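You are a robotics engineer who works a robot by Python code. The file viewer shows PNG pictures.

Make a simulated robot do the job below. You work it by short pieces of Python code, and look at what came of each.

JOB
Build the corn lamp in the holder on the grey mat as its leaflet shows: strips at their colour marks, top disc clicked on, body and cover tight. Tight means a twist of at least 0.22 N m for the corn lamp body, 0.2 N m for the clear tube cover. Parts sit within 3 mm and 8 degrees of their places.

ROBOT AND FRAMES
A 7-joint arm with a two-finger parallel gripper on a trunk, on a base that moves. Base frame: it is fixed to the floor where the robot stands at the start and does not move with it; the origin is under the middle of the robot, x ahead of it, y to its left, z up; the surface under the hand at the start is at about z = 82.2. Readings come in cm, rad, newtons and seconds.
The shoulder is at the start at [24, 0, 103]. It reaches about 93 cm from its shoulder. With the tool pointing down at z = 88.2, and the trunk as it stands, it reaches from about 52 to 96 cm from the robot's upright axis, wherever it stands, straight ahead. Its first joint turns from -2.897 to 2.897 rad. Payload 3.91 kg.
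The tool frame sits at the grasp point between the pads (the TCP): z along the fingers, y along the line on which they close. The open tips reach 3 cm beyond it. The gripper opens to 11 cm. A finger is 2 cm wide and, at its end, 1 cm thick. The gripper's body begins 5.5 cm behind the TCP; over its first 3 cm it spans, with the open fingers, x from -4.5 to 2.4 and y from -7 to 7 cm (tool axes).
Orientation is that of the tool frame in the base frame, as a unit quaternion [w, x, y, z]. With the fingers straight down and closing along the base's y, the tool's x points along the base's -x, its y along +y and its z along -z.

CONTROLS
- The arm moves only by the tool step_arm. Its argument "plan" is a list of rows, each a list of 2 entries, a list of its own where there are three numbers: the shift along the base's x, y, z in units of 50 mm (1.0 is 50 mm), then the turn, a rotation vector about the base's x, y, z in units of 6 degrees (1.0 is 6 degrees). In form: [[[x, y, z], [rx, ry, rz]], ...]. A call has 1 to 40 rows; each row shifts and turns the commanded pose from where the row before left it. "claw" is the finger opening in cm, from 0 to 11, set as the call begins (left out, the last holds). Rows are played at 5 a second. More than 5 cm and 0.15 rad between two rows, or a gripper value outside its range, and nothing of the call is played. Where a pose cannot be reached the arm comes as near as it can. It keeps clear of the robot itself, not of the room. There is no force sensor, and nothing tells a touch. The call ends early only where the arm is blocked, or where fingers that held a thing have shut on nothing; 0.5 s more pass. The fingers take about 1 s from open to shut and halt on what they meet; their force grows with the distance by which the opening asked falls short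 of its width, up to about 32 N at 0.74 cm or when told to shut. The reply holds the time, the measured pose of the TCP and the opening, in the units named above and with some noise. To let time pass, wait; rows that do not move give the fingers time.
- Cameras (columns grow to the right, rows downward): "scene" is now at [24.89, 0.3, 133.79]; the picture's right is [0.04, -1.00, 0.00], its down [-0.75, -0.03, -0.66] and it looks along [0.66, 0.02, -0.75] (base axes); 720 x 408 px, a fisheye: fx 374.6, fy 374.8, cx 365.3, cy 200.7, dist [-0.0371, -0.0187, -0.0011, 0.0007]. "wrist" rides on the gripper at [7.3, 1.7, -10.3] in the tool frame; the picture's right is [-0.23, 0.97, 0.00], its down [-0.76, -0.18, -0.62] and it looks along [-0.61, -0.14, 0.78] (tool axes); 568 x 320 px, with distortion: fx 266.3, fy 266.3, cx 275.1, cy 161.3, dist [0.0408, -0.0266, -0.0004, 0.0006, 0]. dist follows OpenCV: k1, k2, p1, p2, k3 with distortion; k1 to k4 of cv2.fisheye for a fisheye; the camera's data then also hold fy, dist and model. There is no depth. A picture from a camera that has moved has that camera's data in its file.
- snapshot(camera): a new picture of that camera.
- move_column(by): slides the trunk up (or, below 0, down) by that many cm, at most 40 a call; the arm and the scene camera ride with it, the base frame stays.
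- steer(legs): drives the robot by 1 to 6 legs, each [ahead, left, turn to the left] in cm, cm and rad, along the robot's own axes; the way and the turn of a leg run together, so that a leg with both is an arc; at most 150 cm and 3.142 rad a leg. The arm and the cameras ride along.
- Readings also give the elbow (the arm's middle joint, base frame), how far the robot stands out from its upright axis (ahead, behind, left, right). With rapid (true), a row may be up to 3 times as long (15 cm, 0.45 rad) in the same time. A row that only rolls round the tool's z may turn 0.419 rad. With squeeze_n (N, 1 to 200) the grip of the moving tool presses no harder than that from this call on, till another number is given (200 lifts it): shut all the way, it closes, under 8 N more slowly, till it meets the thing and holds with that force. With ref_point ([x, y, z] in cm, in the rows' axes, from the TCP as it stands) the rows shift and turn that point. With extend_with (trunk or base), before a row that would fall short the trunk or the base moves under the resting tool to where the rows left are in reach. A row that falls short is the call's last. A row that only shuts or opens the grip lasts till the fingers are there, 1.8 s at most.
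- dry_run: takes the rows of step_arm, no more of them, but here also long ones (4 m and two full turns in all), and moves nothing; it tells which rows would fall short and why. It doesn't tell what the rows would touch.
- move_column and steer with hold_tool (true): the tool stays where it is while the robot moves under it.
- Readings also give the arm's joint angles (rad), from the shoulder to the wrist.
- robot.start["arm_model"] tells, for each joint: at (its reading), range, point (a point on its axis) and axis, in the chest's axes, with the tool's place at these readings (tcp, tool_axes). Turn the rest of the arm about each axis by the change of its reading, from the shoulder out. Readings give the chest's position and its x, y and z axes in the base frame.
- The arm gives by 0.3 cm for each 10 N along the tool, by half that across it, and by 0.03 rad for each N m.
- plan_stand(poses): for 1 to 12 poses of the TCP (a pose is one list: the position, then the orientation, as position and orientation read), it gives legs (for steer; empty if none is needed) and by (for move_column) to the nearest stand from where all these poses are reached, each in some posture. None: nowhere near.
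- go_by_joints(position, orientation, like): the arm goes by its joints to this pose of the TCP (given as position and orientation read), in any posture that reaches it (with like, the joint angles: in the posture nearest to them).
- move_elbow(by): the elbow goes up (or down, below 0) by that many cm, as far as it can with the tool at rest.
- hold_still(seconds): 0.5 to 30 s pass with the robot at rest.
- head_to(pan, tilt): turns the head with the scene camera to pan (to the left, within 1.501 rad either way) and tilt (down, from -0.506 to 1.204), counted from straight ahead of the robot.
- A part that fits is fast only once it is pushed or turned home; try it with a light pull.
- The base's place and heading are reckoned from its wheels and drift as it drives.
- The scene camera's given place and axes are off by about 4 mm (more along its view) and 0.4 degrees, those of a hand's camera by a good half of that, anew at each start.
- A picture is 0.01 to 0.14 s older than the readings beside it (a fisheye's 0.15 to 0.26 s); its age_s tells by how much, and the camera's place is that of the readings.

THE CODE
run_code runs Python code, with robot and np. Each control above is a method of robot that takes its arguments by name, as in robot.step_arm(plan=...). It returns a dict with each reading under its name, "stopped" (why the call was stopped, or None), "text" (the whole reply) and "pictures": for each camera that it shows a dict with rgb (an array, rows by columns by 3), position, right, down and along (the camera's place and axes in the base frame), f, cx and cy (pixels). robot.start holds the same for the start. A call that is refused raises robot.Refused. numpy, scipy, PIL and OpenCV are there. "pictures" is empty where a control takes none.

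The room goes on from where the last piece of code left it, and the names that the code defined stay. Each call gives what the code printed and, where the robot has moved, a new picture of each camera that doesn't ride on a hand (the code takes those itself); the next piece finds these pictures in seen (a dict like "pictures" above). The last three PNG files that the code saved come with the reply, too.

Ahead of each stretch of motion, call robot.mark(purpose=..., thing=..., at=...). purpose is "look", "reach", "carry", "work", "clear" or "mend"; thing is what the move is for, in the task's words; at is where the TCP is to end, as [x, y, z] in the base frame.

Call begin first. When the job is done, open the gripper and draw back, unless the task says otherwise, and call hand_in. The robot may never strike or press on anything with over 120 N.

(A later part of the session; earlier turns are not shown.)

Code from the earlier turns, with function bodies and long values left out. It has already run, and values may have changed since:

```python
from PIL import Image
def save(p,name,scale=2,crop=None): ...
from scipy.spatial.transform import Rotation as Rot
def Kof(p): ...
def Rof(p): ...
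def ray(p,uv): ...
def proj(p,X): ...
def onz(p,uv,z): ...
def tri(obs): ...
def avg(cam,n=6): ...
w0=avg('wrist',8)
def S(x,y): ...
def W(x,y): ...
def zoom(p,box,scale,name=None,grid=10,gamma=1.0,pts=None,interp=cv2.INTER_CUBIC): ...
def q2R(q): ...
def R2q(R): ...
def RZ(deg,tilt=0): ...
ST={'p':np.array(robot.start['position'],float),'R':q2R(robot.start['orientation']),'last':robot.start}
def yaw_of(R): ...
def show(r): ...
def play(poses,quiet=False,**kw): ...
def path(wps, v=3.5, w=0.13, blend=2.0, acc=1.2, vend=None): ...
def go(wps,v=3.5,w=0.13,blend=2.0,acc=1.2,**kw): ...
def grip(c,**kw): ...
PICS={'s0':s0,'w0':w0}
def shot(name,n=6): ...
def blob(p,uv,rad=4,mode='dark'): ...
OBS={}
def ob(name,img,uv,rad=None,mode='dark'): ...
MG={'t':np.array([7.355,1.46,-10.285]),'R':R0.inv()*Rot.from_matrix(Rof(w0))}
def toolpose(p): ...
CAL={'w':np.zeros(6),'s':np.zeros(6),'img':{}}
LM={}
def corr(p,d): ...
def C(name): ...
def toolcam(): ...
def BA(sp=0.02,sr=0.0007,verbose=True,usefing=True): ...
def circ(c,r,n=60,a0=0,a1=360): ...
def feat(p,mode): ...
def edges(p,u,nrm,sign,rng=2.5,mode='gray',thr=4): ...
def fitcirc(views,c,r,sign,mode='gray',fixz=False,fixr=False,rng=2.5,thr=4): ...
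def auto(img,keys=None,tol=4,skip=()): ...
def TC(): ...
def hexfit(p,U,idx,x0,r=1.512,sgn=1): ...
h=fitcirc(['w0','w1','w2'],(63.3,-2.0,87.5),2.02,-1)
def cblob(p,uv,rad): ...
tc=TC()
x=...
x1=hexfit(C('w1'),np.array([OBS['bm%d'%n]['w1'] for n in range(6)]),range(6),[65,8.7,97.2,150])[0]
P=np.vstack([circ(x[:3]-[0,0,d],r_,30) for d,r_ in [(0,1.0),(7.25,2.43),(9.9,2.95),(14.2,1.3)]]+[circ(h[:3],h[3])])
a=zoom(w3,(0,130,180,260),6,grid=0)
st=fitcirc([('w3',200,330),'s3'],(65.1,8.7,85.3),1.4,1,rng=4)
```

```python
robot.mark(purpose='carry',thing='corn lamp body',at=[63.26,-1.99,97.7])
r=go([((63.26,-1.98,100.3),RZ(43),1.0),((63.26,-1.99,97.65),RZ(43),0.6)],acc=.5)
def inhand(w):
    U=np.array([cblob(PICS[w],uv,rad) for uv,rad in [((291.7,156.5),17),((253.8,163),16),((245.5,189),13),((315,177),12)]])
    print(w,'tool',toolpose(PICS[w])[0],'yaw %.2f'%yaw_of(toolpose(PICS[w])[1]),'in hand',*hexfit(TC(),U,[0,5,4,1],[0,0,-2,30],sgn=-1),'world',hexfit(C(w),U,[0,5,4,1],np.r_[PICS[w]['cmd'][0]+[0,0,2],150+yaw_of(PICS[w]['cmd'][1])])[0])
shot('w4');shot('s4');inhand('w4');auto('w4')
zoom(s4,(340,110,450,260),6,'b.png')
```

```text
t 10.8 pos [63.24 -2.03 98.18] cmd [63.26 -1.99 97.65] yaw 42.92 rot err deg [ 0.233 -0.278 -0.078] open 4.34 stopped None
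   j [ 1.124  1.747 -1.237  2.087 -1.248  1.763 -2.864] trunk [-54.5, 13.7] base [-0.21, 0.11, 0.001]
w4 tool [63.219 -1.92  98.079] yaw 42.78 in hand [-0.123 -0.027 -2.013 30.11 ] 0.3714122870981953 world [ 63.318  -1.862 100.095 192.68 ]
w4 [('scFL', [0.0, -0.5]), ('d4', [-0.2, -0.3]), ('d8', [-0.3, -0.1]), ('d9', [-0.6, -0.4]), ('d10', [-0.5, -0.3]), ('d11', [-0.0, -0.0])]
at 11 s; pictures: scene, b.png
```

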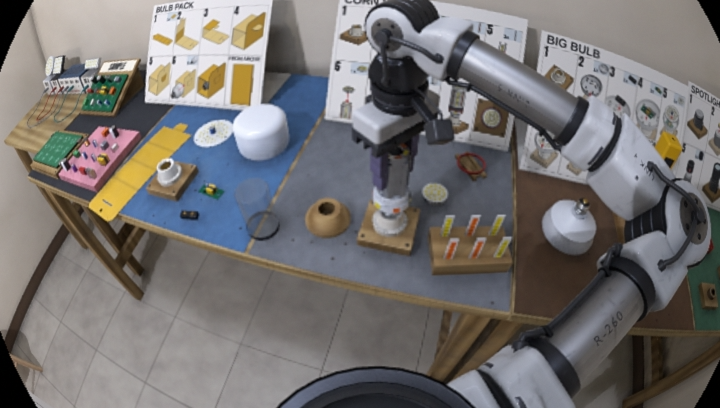

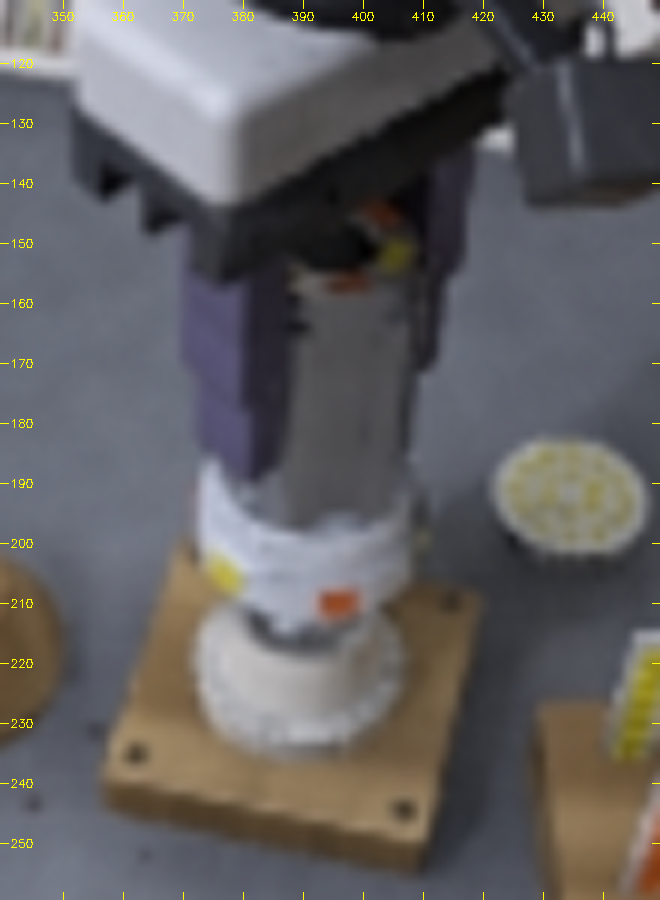

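```python
def roll(deg,step=16,dz=0,**kw):
    if dz: step=min(step,8)
    n=max(1,int(np.ceil(abs(deg)/step)));w=np.ones(n)
    if n>2: w=np.r_[.5,np.ones(n-1),.5]
    f=np.cumsum(w)/w.sum();p=ST['p'].copy();R=ST['R']
    return play([(p+[0,0,dz*a],Rot.from_euler('z',deg*a,degrees=True)*R) for a in f],**kw)
robot.mark(purpose='work',thing='corn lamp body',at=[63.26,-1.99,97.9])
r=roll(-180)
shot('w5');inhand('w5');auto('w5',tol=6)
zoom(w5,(0,0,568,260),2.4,'a.png',grid=50)
```

```text
t 13.7 pos [63.28 -2.   97.9 ] cmd [63.26 -1.99 97.65] yaw -136.82 rot err deg [-0.149  0.065  0.177] open 4.34 stopped None
   j [ 1.169  1.899 -1.321  2.087 -1.162  1.618  0.216] trunk [-54.5, 13.7] base [-0.21, 0.11, 0.001]
w5 tool [63.513 -2.383 98.046] yaw -136.91 in hand [-0.125 -0.027 -2.027 29.955] 0.3262438864575188 world [ 63.406  -2.445 100.073  13.109]
w5 [('scFL', [5.0, 0.2]), ('scBR', [5.6, 0.9]), ('d1', [4.9, 0.3]), ('d4', [4.9, 0.1]), ('d8', [4.6, 0.2])]
at 14 s; pictures: scene, a.png
```

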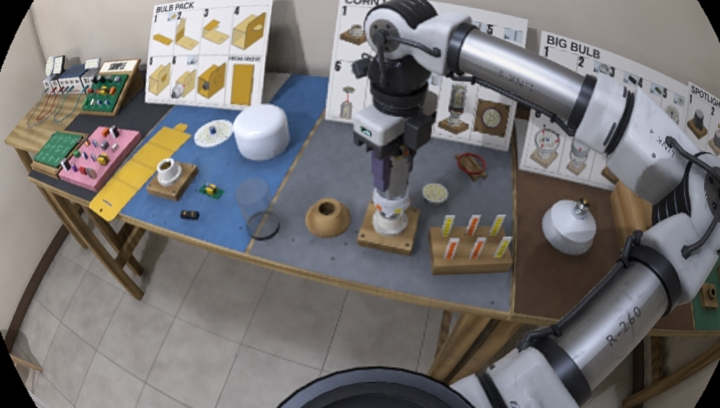

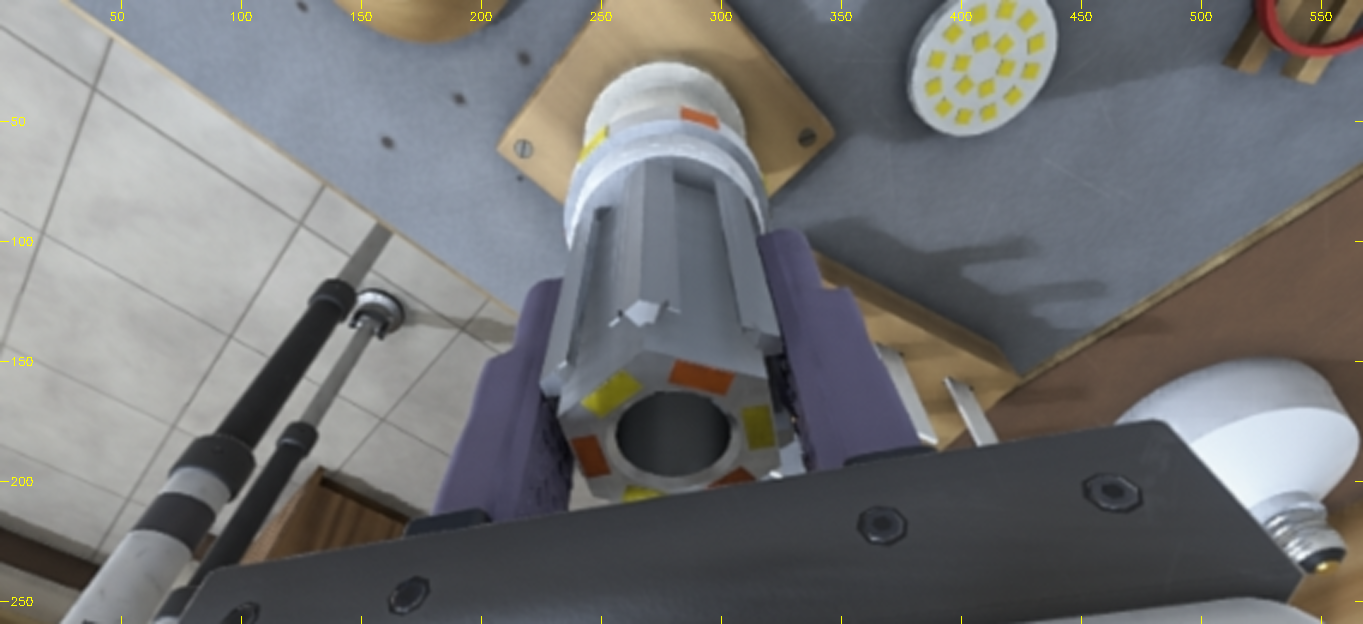

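```python
def fitmount():
    A=[];b=[];ws=[k for k in PICS if k[0]=='w' and 'read' in PICS[k]];Rs=[]
    for k in ws:
        p=PICS[k];Rt=toolpose(p)[1];A.append(np.c_[Rt.as_matrix(),np.eye(3)[:,:2]]);b.append(p['position']-p['read']['position']);Rs.append(np.degrees((Rt*q2R(p['read']['orientation']).inv()).as_rotvec()))
    x=np.linalg.lstsq(np.vstack(A),np.concatenate(b),rcond=None)[0];print(x)
    for k,a,bb,rr in zip(ws,A,b,Rs): print(k,bb-a@x,rr,np.degrees((toolpose(PICS[k])[1]*PICS[k]['cmd'][1].inv()).as_rotvec()))
    return x
w0['read']=robot.start;w0['cmd']=(np.array(robot.start['position']),q2R(robot.start['orientation']))
x=fitmount()
```

```text
[  7.319   1.676 -10.36    0.031  -0.162]
w0 [ 0.058 -0.064  0.03 ] [ 0.     0.    -0.115] [ 0.     0.    -0.115]
w1 [-0.119 -0.01  -0.086] [ 0.131  0.138 -0.05 ] [0.133 0.252 0.046]
w2 [-0.113 -0.09   0.072] [0.118 0.207 0.057] [ 0.233  0.321 -0.189]
w3 [0.025 0.114 0.091] [-0.007  0.236  0.052] [-0.285  0.004 -0.026]
w4 [ 0.068  0.089 -0.176] [-0.139  0.119 -0.145] [ 0.093 -0.159 -0.223]
w5 [ 0.082 -0.039  0.07 ] [ 0.064 -0.022 -0.092] [-0.085  0.042  0.085]
at 14 s; pictures: none, as the robot has not moved
```

```python
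MG['t']=np.array([7.31,1.69,-10.33]);BIAS=np.array([0.03,-0.16,0.03])
def refit(p):
    if 'raw' not in p: p['raw']={k:np.array(p[k]) for k in ['position','right','down','along']}
    pc,Rc=toolpose(p['raw']);Rr=q2R(p['read']['orientation'])
    pos=0.7*np.array(p['read']['position'])+0.3*(pc-BIAS);R=Rot.concatenate([Rc,Rr]).mean()
    p['position']=pos+R.apply(MG['t']);p['right'],p['down'],p['along']=(R*MG['R']).as_matrix().T
for k in PICS:
    if k[0]=='w': refit(PICS[k])
def shot(name,n=6):
    p=avg('wrist' if name[0]=='w' else 'scene',n);p['cmd']=(ST['p'].copy(),ST['R']);p['read']={k:v for k,v in ST['last'].items() if k!='pictures'};PICS[name]=p;globals()[name]=p
    if name[0]=='w': refit(p)
    return p
ob('disc','w5',(410,26.5),3,'bright')
CAL['img']={};CAL['w']=np.zeros(6)
BA(sp=0.04,sr=0.0012,verbose=False)
for w in ['w3','w4','w5']: inhand(w)
r=roll(-100,step=14)
shot('w6');auto('w6');BA(sp=0.04,sr=0.0012,verbose=False);inhand('w6')
zoom(w6,(0,0,568,260),2.4,'a.png',grid=50)
```

```text
w [-0.23  -0.15  -0.095] [0.115 0.155 0.223] sd [0.031 0.051 0.062] [0.105 0.095 0.093]
s [-0.159  0.113  0.085] [-0.216 -0.086  0.291] fing [0.982 2.994]
{'s0': 0.6, 'w0': 0.63, 'w1': 0.47, 'w2': 0.2, 'w3': 1.2, 'w4': 0.2, 'w5': 0.68, 'fing': 0.42, 'prior': 0.45, 'flatsc': 0.56, 'flatbm': 0.41}
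w3 tool [ 63.339  -2.041 101.407] yaw 42.95 in hand [-0.096 -0.033 -2.044 30.44 ] 0.2775088452268619 world [ 63.449  -1.983 103.444 192.571]
w4 tool [63.262 -2.009 98.127] yaw 42.85 in hand [-0.116 -0.031 -2.028 30.224] 0.3621128140189285 world [ 63.335  -1.971 100.147 192.645]
w5 tool [63.304 -2.007 97.921] yaw -136.87 in hand [-0.119 -0.031 -2.041 30.07 ] 0.3168985591587443 world [63.228 -2.061 99.977 13.099]
t 15.8 pos [63.3  -1.96 97.79] cmd [63.26 -1.99 97.65] yaw 122.87 rot err deg [ 0.055  0.101 -0.129] open 4.34 stopped None
   j [ 1.176  1.918 -1.333  2.091 -1.152  1.592  1.957] trunk [-54.5, 13.7] base [-0.21, 0.11, 0.001]
w6 [('scFR', [-0.5, 0.3]), ('d2', [-0.7, 1.0]), ('d6', [-0.6, 0.1]), ('d7', [-1.5, 0.2])]
w [-0.24  -0.158 -0.099] [0.085 0.187 0.242] sd [0.03  0.05  0.062] [0.099 0.09  0.091]
s [-0.127  0.142  0.087] [-0.171 -0.125  0.297] fing [0.982 2.993]
{'s0': 0.64, 'w0': 0.61, 'w1': 0.45, 'w2': 0.21, 'w3': 1.19, 'w4': 0.21, 'w5': 0.68, 'w6': 0.2, 'fing': 0.42, 'prior': 0.45, 'flatsc': 0.59, 'flatbm': 0.4}
w6 tool [63.279 -1.974 97.831] yaw 122.82 in hand [-0.128 -0.054 -1.997 29.554] 0.6709392511141345 world [ 63.243  -1.858  99.812 273.225]
at 16 s; pictures: scene, a.png
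```

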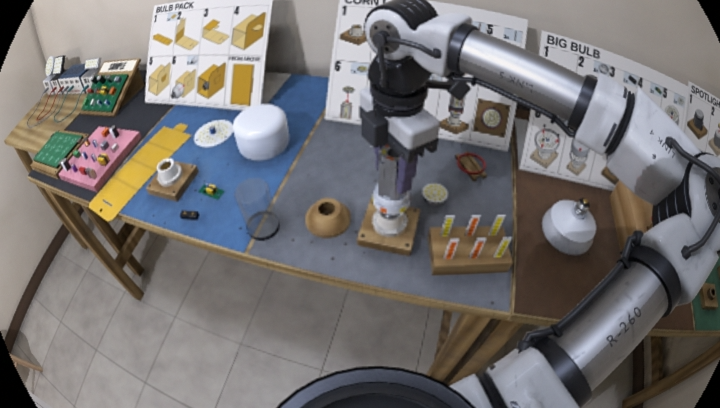

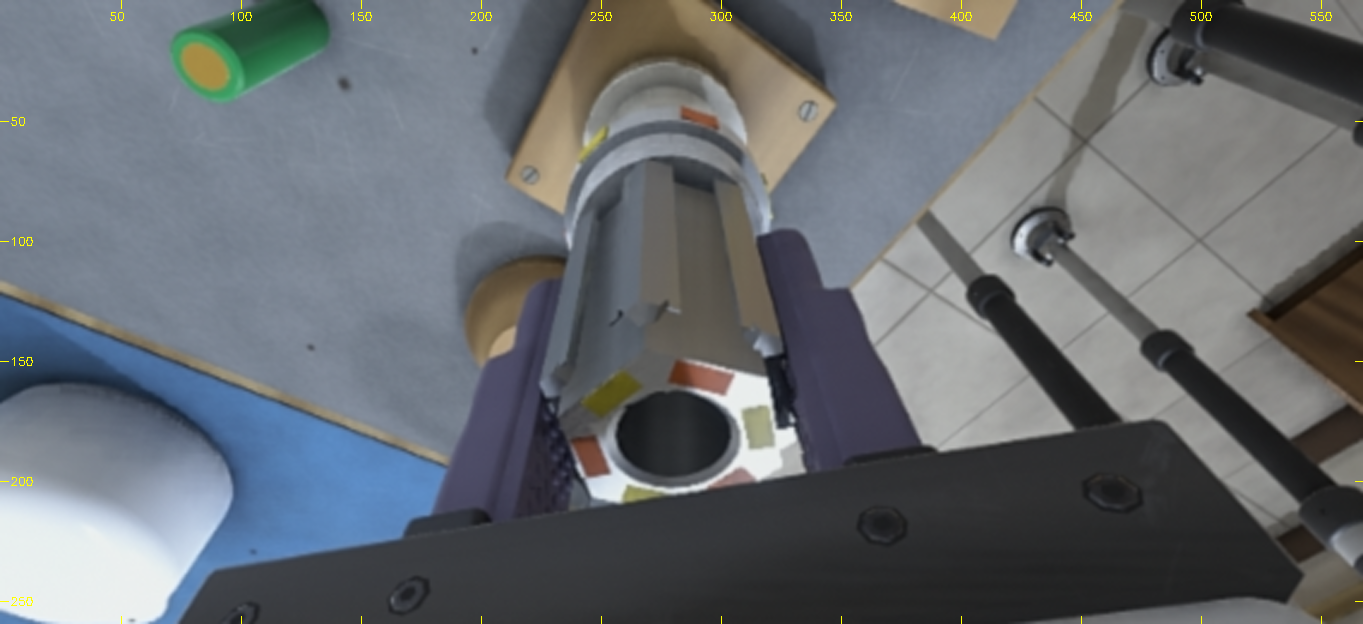

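```python
ob('drv','w6',(85,25.5),15,'orange');ob('scBL','w6',(220,72.5),5,'dark');OBS['scBL'].pop('w6')
r=roll(-55,step=12)
shot('w7');auto('w7');inhand('w7')
zoom(w7,(0,0,568,260),2.4,'a.png',grid=50)
```

```text
t 17.4 pos [63.31 -1.97 97.74] cmd [63.26 -1.99 97.65] yaw 67.98 rot err deg [ 0.159 -0.031 -0.016] open 4.34 stopped None
   j [ 1.192  1.974 -1.363  2.093 -1.119  1.538  2.89 ] trunk [-54.5, 13.7] base [-0.21, 0.11, 0.001]
w7 [('scFL', [-0.1, 0.6]), ('scBR', [0.6, 0.8]), ('d2', [-0.2, 0.2]), ('d3', [0.0, 0.2]), ('d4', [-0.2, 0.8]), ('d6', [-0.3, 0.4]), ('d8', [-0.3, 0.9]), ('d11', [-0.2, 1.0])]
w7 tool [63.307 -1.957 97.72 ] yaw 67.98 in hand [-0.107 -0.037 -2.038 30.192] 0.2931867603513467 world [ 63.379  -1.878  99.759 217.762]
at 17 s; pictures: scene, a.png
```

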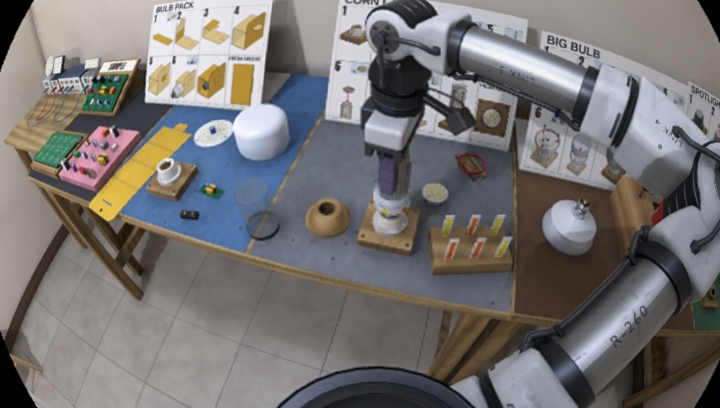

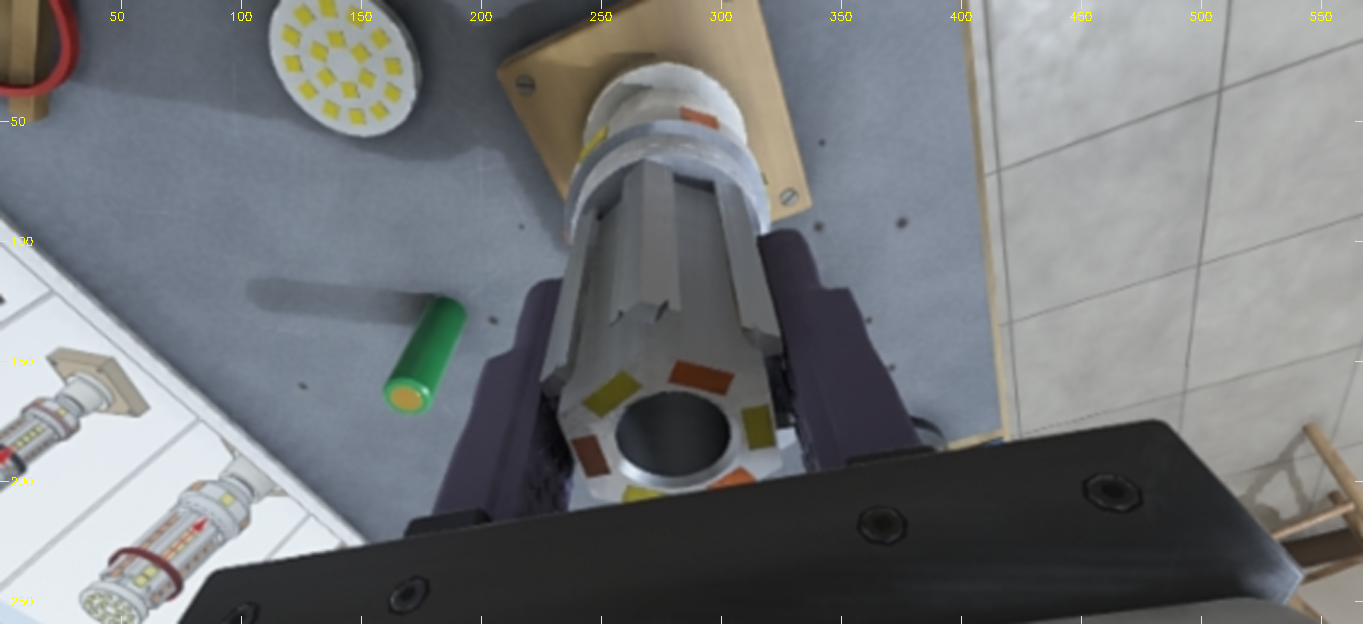

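```python
ob('drv','w7',(168.3,165.3),8,'orange');ob('disc','w7',(142,27),3,'bright')
robot.mark(purpose='work',thing='corn lamp body',at=[63.26,-1.99,97.6])
grip(6.4,quiet=True)
roll(300,step=22)
grip(0,squeeze_n=12)
shot('w8');auto('w8');inhand('w8')
r=roll(-90,step=12)
shot('w9');auto('w9');inhand('w9')
zoom(w9,(0,0,568,260),2.4,'a.png',grid=50)
```

```text
t 21.6 pos [63.35 -2.04 97.56] cmd [63.26 -1.99 97.65] yaw 8.14 rot err deg [-0.343 -0.024  0.139] open 6.39 stopped None
   j [ 1.141  1.801 -1.278  2.096 -1.225  1.702 -2.274] trunk [-54.5, 13.7] base [-0.21, 0.11, 0.001]
t 23.9 pos [63.22 -2.16 97.77] cmd [63.26 -1.99 97.65] yaw 8.02 rot err deg [0.    0.    0.024] open 4.31 stopped None
   j [ 1.143  1.799 -1.274  2.093 -1.223  1.703 -2.274] trunk [-54.5, 13.7] base [-0.21, 0.11, 0.001]
w8 [('scFL', [-1.5, 1.1]), ('d1', [-1.2, 0.8]), ('d4', [-1.3, 0.9]), ('d7', [-1.1, 0.5])]
w8 tool [63.296 -2.103 97.774] yaw 8.01 in hand [-0.13  -0.039 -2.041 30.411] 0.27695693463232374 world [ 63.431  -2.123  99.814 157.604]
t 26.7 pos [63.25 -1.97 97.56] cmd [63.26 -1.99 97.65] yaw -82.13 rot err deg [-0.162 -0.011 -0.135] open 4.31 stopped None
   j [ 1.176  1.922 -1.339  2.093 -1.155  1.588 -0.749] trunk [-54.5, 13.7] base [-0.21, 0.11, 0.001]
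w9 [('scFR', [-1.0, 0.0]), ('scBL', [-0.3, 0.5]), ('d2', [0.0, 0.4]), ('d3', [0.3, 0.2]), ('d6', [0.0, 0.4]), ('d11', [0.1, -0.1]), ('d12', [-1.8, 0.9])]
w9 tool [63.268 -1.984 97.587] yaw -82.09 in hand [-0.094 -0.028 -2.098 30.086] 0.3414227186814003 world [63.252 -2.077 99.686 67.807]
at 27 s; pictures: scene, a.png
```

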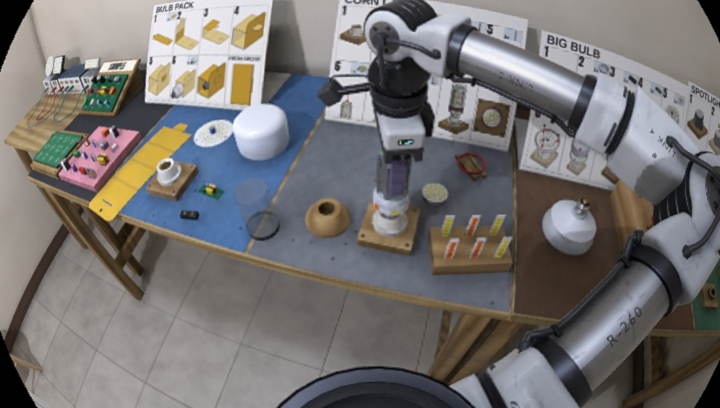

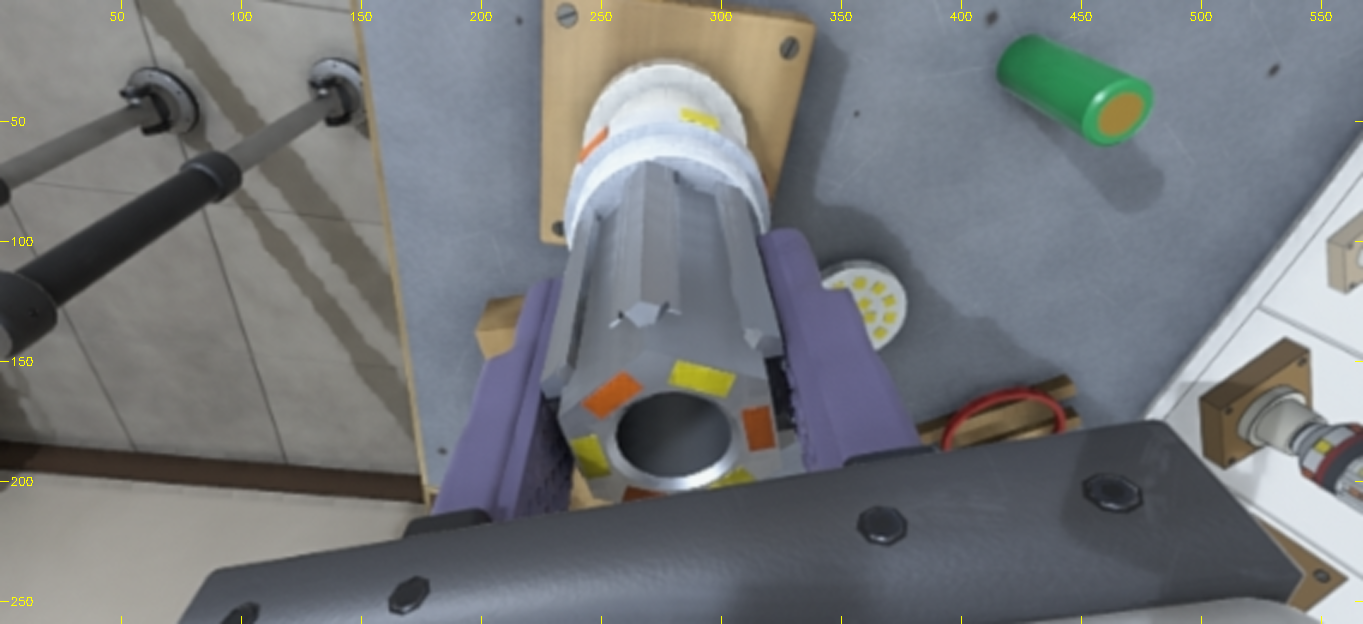

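```python
ob('drv','w9',(467,47),14,'orange')
def handang(p):
    U=np.array([cblob(p,uv,rad) for uv,rad in [((291.7,156.5),17),((253.8,163),16),((245.5,189),13),((315,177),12)]]);return hexfit(TC(),U,[0,5,4,1],[0,0,-2,30],sgn=-1)[0][3]
def lag(r): return np.degrees((q2R(r['orientation'])*ST['R'].inv()).as_rotvec())[2]
for i in range(5):
    r=roll(-36,dz=-0.04)
    nm='w%d'%(10+i);shot(nm,3);inhand(nm)
    if r['stopped'] or r['opening']>4.42 or lag(r)>0.45 or abs(handang(PICS[nm])-30.1)>1.2: break
zoom(PICS[nm],(0,0,568,260),2.4,'a.png',grid=50)
```

```text
t 28.2 pos [63.25 -1.97 97.52] cmd [63.26 -1.99 97.61] yaw -117.90 rot err deg [-0.157  0.039  0.104] open 4.31 stopped None
   j [ 1.168  1.888 -1.323  2.094 -1.175  1.62  -0.108] trunk [-54.5, 13.7] base [-0.21, 0.11, 0.001]
w10 tool [63.25  -1.965 97.573] yaw -117.92 in hand [-0.127 -0.033 -2.062 30.155] 0.22811720423604243 world [63.165 -2.055 99.637 31.912]
t 29.9 pos [63.24 -2.14 97.56] cmd [63.26 -1.99 97.57] yaw -154.35 rot err deg [-0.026  0.112 -0.346] open 4.31 stopped None
   j [ 1.176  1.925 -1.342  2.093 -1.152  1.585  0.513] trunk [-54.5, 13.7] base [-0.21, 0.11, 0.001]
w11 tool [63.29  -2.08  97.555] yaw -154.34 in hand [-0.139 -0.036 -2.041 30.282] 0.3165628064595296 world [63.152 -2.106 99.597 -4.622]
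t 32.4 pos [63.24 -2.15 97.53] cmd [63.26 -1.99 97.53] yaw 169.90 rot err deg [ 0.01   0.114 -0.098] open 4.31 stopped None
   j [ 1.169  1.892 -1.326  2.093 -1.169  1.613  1.145] trunk [-54.5, 13.7] base [-0.21, 0.11, 0.001]
w12 tool [63.263 -2.094 97.57 ] yaw 169.93 in hand [-0.049 -0.037 -2.109 30.608] 0.787316003447927 world [ 63.227  -2.05   99.68  319.301]
t 34.1 pos [63.31 -2.03 97.57] cmd [63.26 -1.99 97.49] yaw 133.84 rot err deg [ 0.15   0.061 -0.156] open 4.31 stopped None
   j [ 1.182  1.932 -1.349  2.094 -1.147  1.573  1.759] trunk [-54.5, 13.7] base [-0.21, 0.11, 0.001]
w13 tool [63.312 -2.024 97.57 ] yaw 133.80 in hand [-0.134 -0.031 -2.044 29.785] 0.3759863665351304 world [ 63.246  -1.914  99.616 284.027]
t 35.6 pos [63.31 -2.03 97.53] cmd [63.26 -1.99 97.45] yaw 98.03 rot err deg [0.162 0.011 0.027] open 4.31 stopped None
   j [ 1.175  1.906 -1.332  2.094 -1.162  1.599  2.396] trunk [-54.5, 13.7] base [-0.21, 0.11, 0.001]
w14 tool [63.3   -2.023 97.524] yaw 97.96 in hand [-0.127 -0.026 -2.046 29.656] 0.18709191972357075 world [ 63.307  -1.9    99.572 248.311]
at 36 s; pictures: scene, a.png
```

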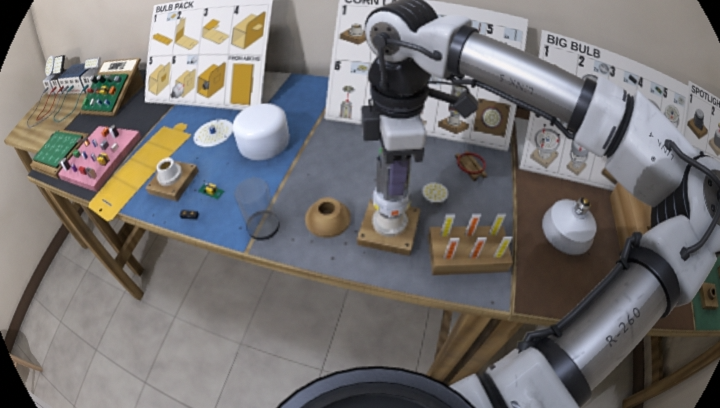

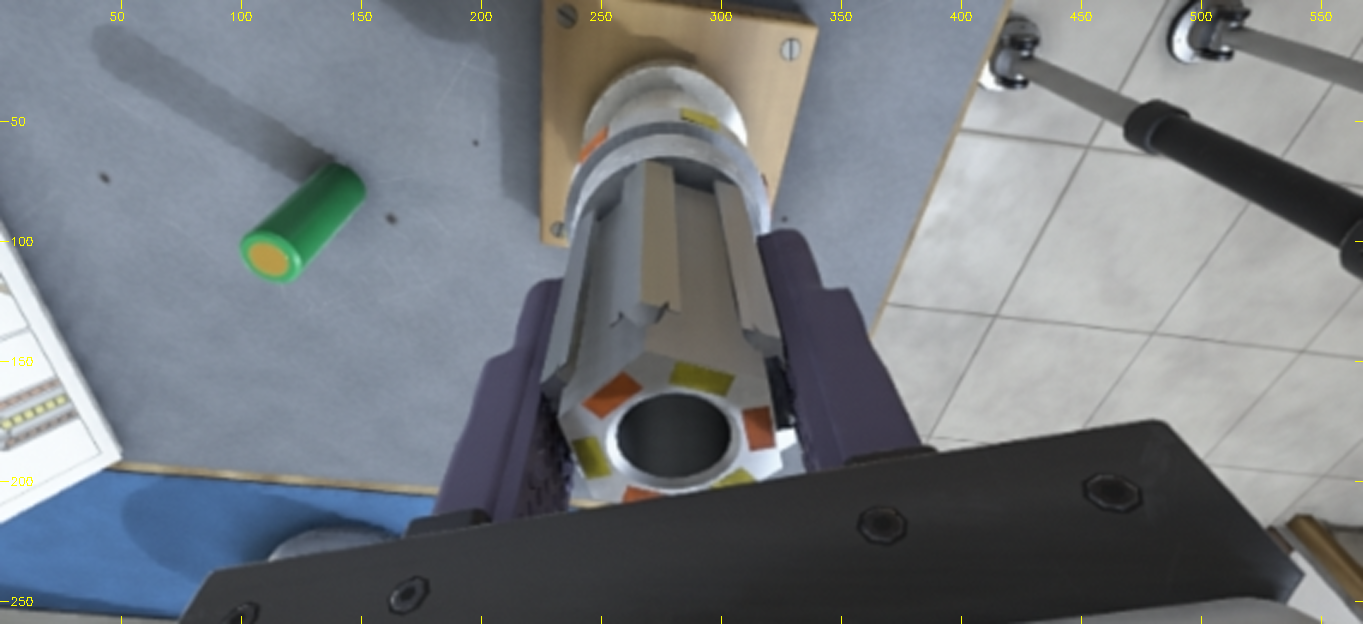

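```python
ob('drv','w14',(112,107.5),11,'orange')
r=roll(-30,step=6)
shot('w15');inhand('w15')
zoom(w15,(0,0,568,260),2.4,'a.png',grid=50)
```

```text
t 37.2 pos [63.36 -2.09 97.45] cmd [63.26 -1.99 97.45] yaw 68.08 rot err deg [ 0.223 -0.126  0.079] open 4.31 stopped None
   j [ 1.194  1.981 -1.374  2.096 -1.119  1.524  2.887] trunk [-54.5, 13.7] base [-0.21, 0.11, 0.001]
w15 tool [63.331 -2.049 97.432] yaw 68.03 in hand [-0.13  -0.035 -2.044 30.176] 0.34081327217742796 world [ 63.409  -1.948  99.477 217.856]
at 37 s; pictures: scene, a.png
```

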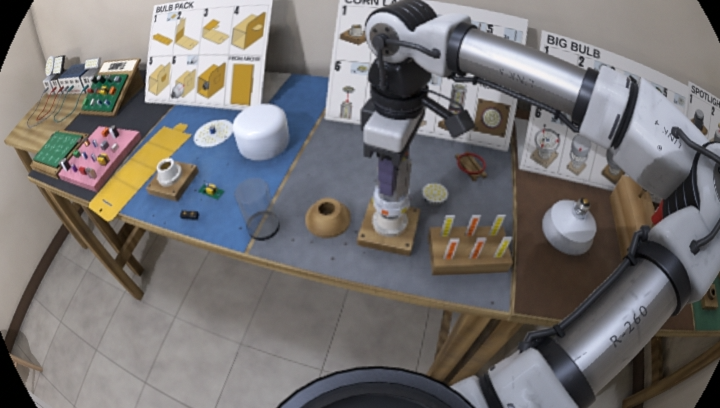

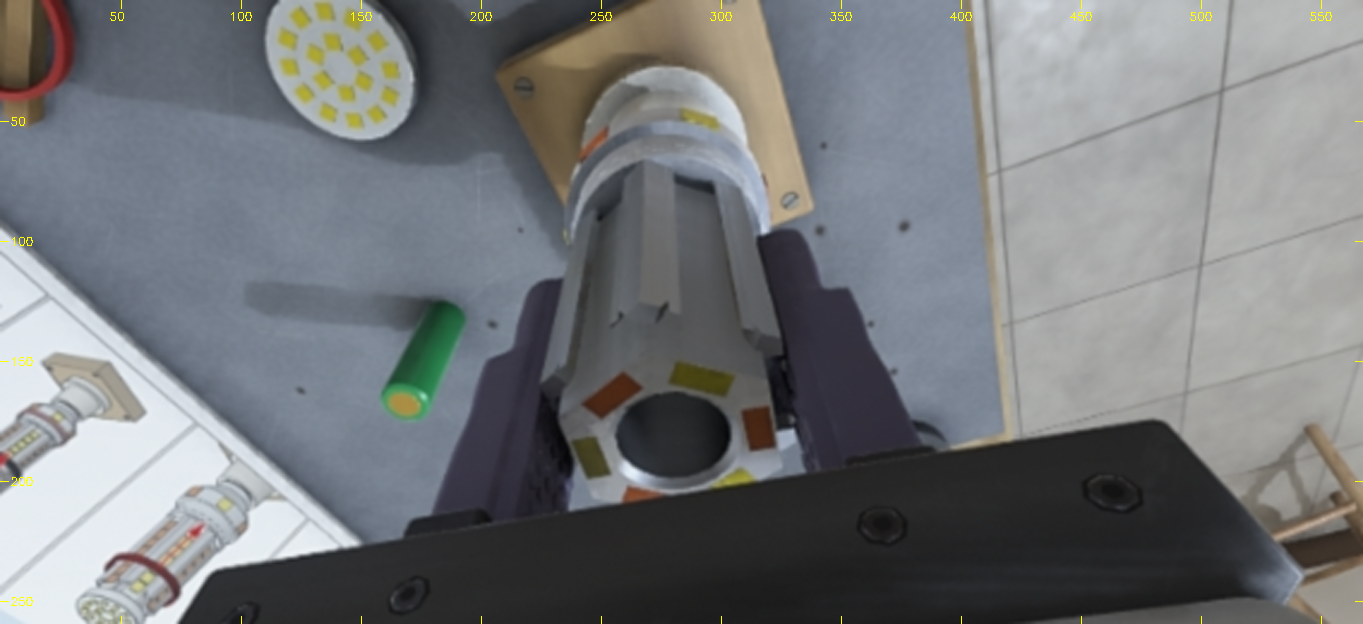

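```python
robot.mark(purpose='work',thing='corn lamp body',at=[63.28,-2.01,97.35])
grip(6.4,quiet=True)
roll(300,step=22,quiet=True)
grip(0,squeeze_n=12)
for i in range(4):
    r=roll(-45,dz=-0.045)
    nm='w%d'%(16+i);shot(nm,3);inhand(nm)
    if r['stopped'] or r['opening']>4.42 or lag(r)>0.45 or abs(handang(PICS[nm])-30.1)>1.2: break
zoom(PICS[nm],(0,0,568,260),2.4,'a.png',grid=50)
```

```text
t 44.6 pos [63.29 -2.05 97.4 ] cmd [63.26 -1.99 97.45] yaw 8.02 rot err deg [ 0.008 -0.114  0.024] open 4.33 stopped None
   j [ 1.134  1.761 -1.258  2.096 -1.246  1.735 -2.262] trunk [-54.5, 13.7] base [-0.21, 0.11, 0.001]
t 46.4 pos [63.32 -2.01 97.32] cmd [63.26  -1.99  97.405] yaw -37.09 rot err deg [-0.145 -0.072 -0.087] open 4.33 stopped None
   j [ 1.162  1.859 -1.311  2.098 -1.194  1.641 -1.508] trunk [-54.5, 13.7] base [-0.21, 0.11, 0.001]
w16 tool [63.341 -2.018 97.366] yaw -37.11 in hand [-0.133 -0.03  -2.044 30.041] 0.16467199220957696 world [ 63.425  -2.118  99.411 112.846]
t 48.0 pos [63.33 -1.98 97.28] cmd [63.26 -1.99 97.36] yaw -80.83 rot err deg [-0.237 -0.098  1.17 ] open 4.43 stopped None
   j [ 1.178  1.927 -1.346  2.096 -1.155  1.58  -0.768] trunk [-54.5, 13.7] base [-0.21, 0.11, 0.001]
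w17 tool [63.319 -1.967 97.314] yaw -80.84 in hand [-0.11  -0.028 -2.12  26.4  ] 0.43402556643414414 world [63.306 -2.07  99.436 72.733]
at 48 s; pictures: scene, a.png
```

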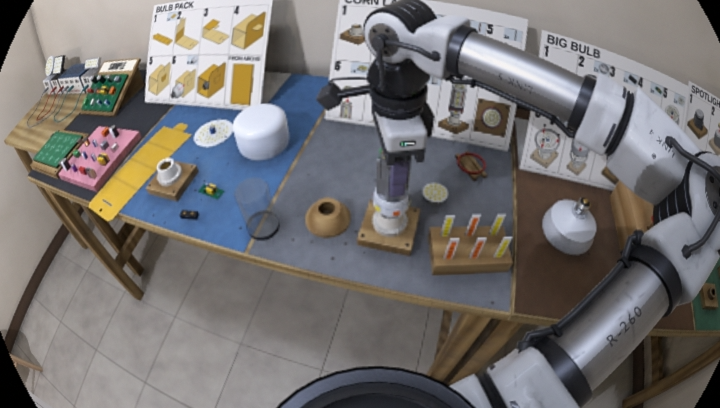

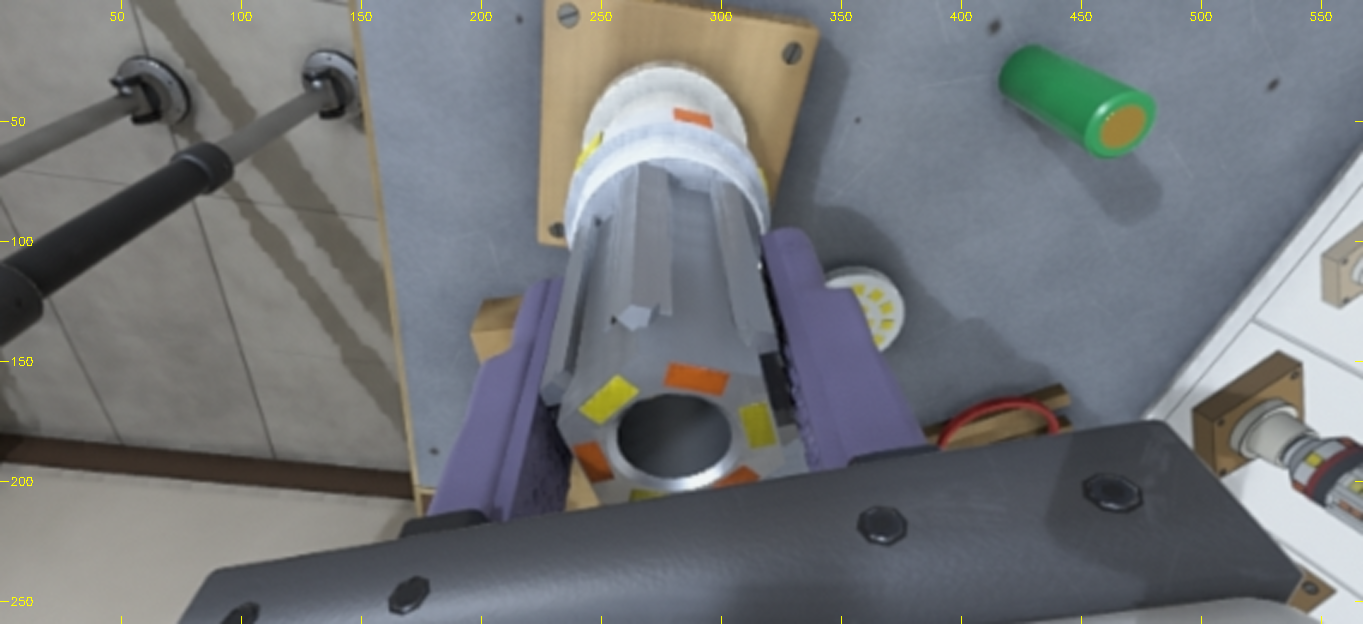

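```python
import io,contextlib,time
t0=time.time()
with contextlib.redirect_stdout(io.StringIO()):
    for i in range(10,18): auto('w%d'%i)
ob('drv','w17',(467.5,52.5),14,'orange');ob('drv','w15',(168,167.5),8,'orange');ob('disc','w15',(141,28),3,'bright')
for k in ['bm0','bm1','bm5']: pass
BA(sp=0.04,sr=0.0012);print(time.time()-t0)
for i in CAL['img']: print(i,sum(i in o for o in OBS.values()),Rof(PICS[i])@CAL['img'][i][:3],np.degrees(Rof(PICS[i])@CAL['img'][i][3:]))
d=fitcirc([('w9',40,150),('w17',40,150),('w6',200,290),('w14',160,260)],(LM['drv'][0],LM['drv'][1],82.1),0.88,-1,'green')
for w in ['w7','w9','w15','w16','w17']: inhand(w)
b=fitcirc(['w1'],(65.2,8.7,97.1),0.98,1,fixz=True)
```

```text
code7:12: RuntimeWarning: invalid value encountered in divide
  u=np.array([(wt*xx).sum(),(wt*yy).sum()])/wt.sum()
numpy/_core/fromnumeric.py:3860: RuntimeWarning: Mean of empty slice.
  return _methods._mean(a, axis=axis, dtype=dtype,
numpy/_core/_methods.py:144: RuntimeWarning: invalid value encountered in scalar divide
  ret = ret.dtype.type(ret / rcount)
w [-0.228 -0.178 -0.142] [0.01  0.178 0.19 ] sd [0.022 0.046 0.06 ] [0.064 0.071 0.082]
s [-0.175  0.125  0.183] [-0.142 -0.07   0.203] fing [0.986 2.993]
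{'s0': 0.77, 'w0': 1.08, 'w1': 0.46, 'w10': 0.4, 'w11': 0.4, 'w12': 0.31, 'w13': 0.22, 'w14': 0.37, 'w15': 0.8, 'w16': 0.78, 'w17': 0.33, 'w2': 0.23, 'w3': 1.93, 'w4': 0.24, 'w5': 0.46, 'w6': 0.38, 'w7': 1.37, 'w8': 0.31, 'w9': 0.73, 'fing': 0.62, 'prior': 0.61, 'flatsc': 0.75, 'flatbm': 0.41}
  outlier w0 disc 1.2
  outlier w3 disc 1.7
  outlier w7 disc 1.4
scFR [58.891 -4.832 84.098] [0.019 0.019 0.083]
scFL [60.518  2.369 84.085] [0.016 0.017 0.082]
scBR [66.058 -6.421 84.121] [0.02  0.02  0.084]
scBL [67.72   0.74  84.119] [0.02  0.019 0.084]
d1 [62.762  3.628 82.075] [0.018 0.019 0.09 ]
d2 [75.054  0.577 82.083] [0.034 0.027 0.094]
d3 [85.878 -2.11  82.017] [0.069 0.044 0.105]
drv [76.501 -0.982 88.465] [0.035 0.028 0.081]
bm0 [63.894  9.456 97.259] [0.038 0.027 0.085]
bm1 [65.219 10.185 97.255] [0.042 0.03  0.085]
bm5 [63.835  7.976 97.274] [0.039 0.026 0.086]
disc [ 70.812 -10.286  83.886] [0.034 0.034 0.096]
d4 [60.223  5.24  82.086] [0.019 0.021 0.087]
d5 [65.897 14.238 82.077] [0.037 0.039 0.1  ]
d6 [70.67  -2.174 82.093] [0.025 0.021 0.092]
d7 [76.072 13.71  82.048] [0.053 0.052 0.106]
d8 [57.225  7.152 82.078] [0.024 0.027 0.089]
d9 [60.597 14.304 82.076] [0.033 0.04  0.092]
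d10 [60.384 10.967 82.078] [0.028 0.034 0.092]
d11 [58.541  2.067 82.122] [0.019 0.019 0.089]
d12 [ 49.372 -18.296  81.999] [0.046 0.048 0.096]
8.351195096969604
s0 15 [ 0.     0.002 -0.002] [ 0.005  0.004 -0.003]
w0 17 [ 0.014  0.011 -0.011] [ 0.037 -0.013 -0.049]
w1 18 [ 0.011 -0.02   0.005] [-0.046 -0.056  0.005]
w10 5 [ 0.046 -0.016  0.022] [-0.02  -0.05  -0.011]
w11 7 [0.012 0.031 0.01 ] [ 0.04  -0.017 -0.039]
w12 6 [ 0.028  0.022 -0.003] [ 0.07  -0.056  0.036]
w13 3 [-0.024 -0.023 -0.011] [-0.05   0.042 -0.001]
w14 6 [-0.019  0.007 -0.043] [-0.014  0.059 -0.036]
w15 10 [-0.037  0.014  0.019] [-0.001  0.055 -0.009]
w16 5 [-0.045  0.025  0.021] [0.003 0.058 0.213]
w17 8 [-0.    -0.     0.003] [-0.011  0.022 -0.1  ]
w2 7 [-0.02  -0.032  0.013] [-0.044  0.018 -0.012]
w3 8 [ 0.042  0.017 -0.011] [ 0.036 -0.058  0.022]
w4 6 [ 0.008 -0.006 -0.003] [-0.014 -0.006  0.019]
w5 6 [ 0.003  0.001 -0.01 ] [0.011 0.004 0.066]
w6 5 [-0.003 -0.028 -0.002] [-0.037  0.023 -0.05 ]
w7 10 [-0.025 -0.04   0.002] [-0.021 -0.005  0.014]
w8 4 [-0.021  0.058  0.006] [0.07  0.017 0.01 ]
w9 8 [ 0.032 -0.013 -0.001] [-0.025  0.001  0.027]
circle [76.445 -0.978 82.347  0.941] n 204 med 0.07
w7 tool [63.307 -1.957 97.72 ] yaw 67.98 in hand [-0.077 -0.018 -2.07  30.131] 0.2937823396544843 world [ 63.325  -1.941  99.791 217.845]
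w9 tool [63.268 -1.984 97.587] yaw -82.09 in hand [-0.064 -0.009 -2.131 30.025] 0.3420988019838944 world [63.302 -2.06  99.721 67.897]
w15 tool [63.331 -2.049 97.432] yaw 68.03 in hand [-0.1   -0.017 -2.077 30.114] 0.3414338594645301 world [ 63.337  -1.955  99.523 217.883]
w16 tool [63.341 -2.018 97.366] yaw -37.11 in hand [-0.103 -0.012 -2.076 29.979] 0.16526419024964412 world [ 63.381  -2.04   99.459 113.138]
w17 tool [63.319 -1.967 97.314] yaw -80.84 in hand [-0.079 -0.009 -2.153 26.338] 0.44250205366091677 world [63.302 -2.038 99.474 72.707]
circle [65.147  8.704 97.1    1.053] n 62 med 0.2
at 48 s; pictures: none, as the robot has not moved
```

```python
import warnings;warnings.filterwarnings('ignore')
DISC=LM['disc'].copy();OBS.pop('disc');LM.pop('disc')
robot.mark(purpose='clear',thing='corn lamp body',at=[63.3,-2.0,104.0])
grip(6.4,quiet=True)
robot.mark(purpose='reach',thing='green driver',at=[76.48,-0.98,90.3])
r=go([((63.3,-2.0,104.8),RZ(-80)),((76.48,-0.98,104.0),RZ(-65)),((76.48,-0.98,93),RZ(-65)),((76.48,-0.98,90.3),RZ(-65),1.5)],blend=2.0)
shot('w18');auto('w18');BA(sp=0.04,sr=0.0012,verbose=False)
u=proj(C('w18'),LM['drv']);v=blob(w18,u,15,'orange');print(u,v,LM['drv'],onz(C('w18'),v,LM['drv'][2]))
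zoom(w18,(0,0,568,260),2.4,'a.png',grid=50)
```

```text
t 52.1 pos [76.46 -1.03 90.35] cmd [76.48 -0.98 90.3 ] yaw -64.93 rot err deg [0.062 0.097 0.066] open 6.45 stopped None
   j [ 0.876  1.772 -1.548  1.689 -1.367  1.567 -1.194] trunk [-54.5, 13.7] base [-0.21, 0.11, 0.001]
w18 [('scBR', [1.3, 0.8]), ('scBL', [1.5, 1.9]), ('d2', [0.8, 1.5]), ('d3', [-0.2, 1.2]), ('d6', [1.1, 1.4])]
w [-0.221 -0.173 -0.147] [0.034 0.134 0.245] sd [0.021 0.046 0.06 ] [0.063 0.068 0.077]
s [-0.188  0.151  0.148] [-0.123 -0.052  0.266] fing [0.987 2.994]
{'s0': 0.76, 'w0': 0.7, 'w1': 0.42, 'w10': 0.39, 'w11': 0.41, 'w12': 0.29, 'w13': 0.22, 'w14': 0.35, 'w15': 0.45, 'w16': 0.78, 'w17': 0.33, 'w18': 0.38, 'w2': 0.24, 'w3': 0.54, 'w4': 0.22, 'w5': 0.5, 'w6': 0.38, 'w7': 0.36, 'w8': 0.32, 'w9': 0.73, 'fing': 0.65, 'prior': 0.62, 'flatsc': 0.79, 'flatbm': 0.41}
[279.647 133.373] [279.999 133.413] [76.507 -1.001 88.462] [76.526 -0.999 88.462]
at 52 s; pictures: scene, a.png
```

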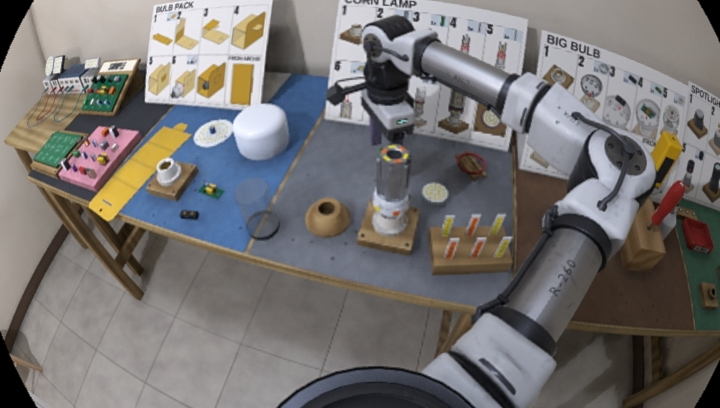

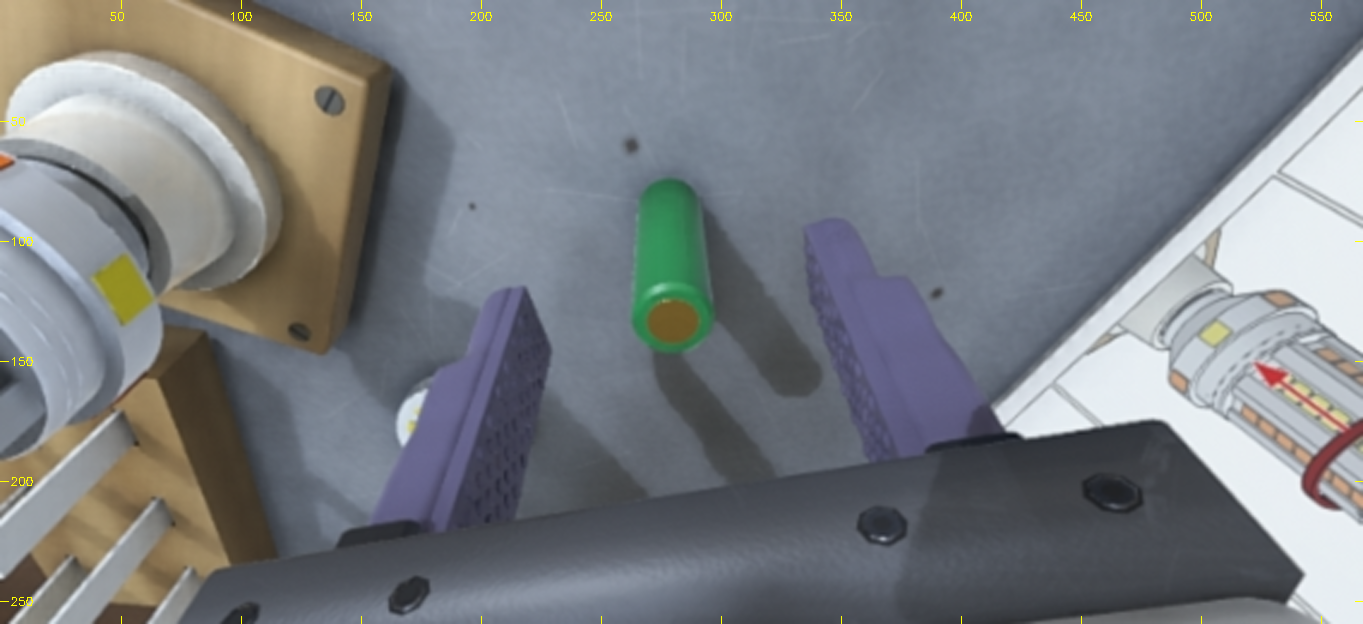

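```python
shot('s18',16);zoom(s18,(400,0,540,100),8,'c.png',grid=0)
grip(0,squeeze_n=10)
robot.mark(purpose='carry',thing='green driver',at=[63.3,-2.0,108.3])
r=go([((76.48,-0.98,105),RZ(-55)),((73.5,-1.2,109.8),RZ(-42)),((63.3,-2.01,109.8),RZ(-10)),((63.3,-2.01,108.3),RZ(-10),1.5)],blend=1.8)
shot('w19');auto('w19');shot('s19')
zoom(w19,(0,0,568,260),2.4,'a.png',grid=50);zoom(w19,(230,30,330,150),8,'b.png')
```

```text
t 55.6 pos [76.45 -1.02 90.34] cmd [76.48 -0.98 90.3 ] yaw -64.93 rot err deg [0.062 0.097 0.066] open 1.79 stopped None
   j [ 0.876  1.772 -1.548  1.689 -1.367  1.567 -1.194] trunk [-54.5, 13.7] base [-0.21, 0.11, 0.001]
t 58.8 pos [ 63.35  -2.06 108.23] cmd [ 63.3   -2.01 108.3 ] yaw -9.98 rot err deg [-0.124 -0.104  0.016] open 1.79 stopped None
   j [ 1.115  1.929 -1.101  1.922 -1.056  1.852 -2.   ] trunk [-54.5, 13.7] base [-0.21, 0.11, 0.001]
w19 [('scBL', [0.1, 0.4]), ('d2', [-0.1, 0.2]), ('d7', [-0.4, 0.4])]
at 59 s; pictures: scene, c.png, a.png, b.png
```

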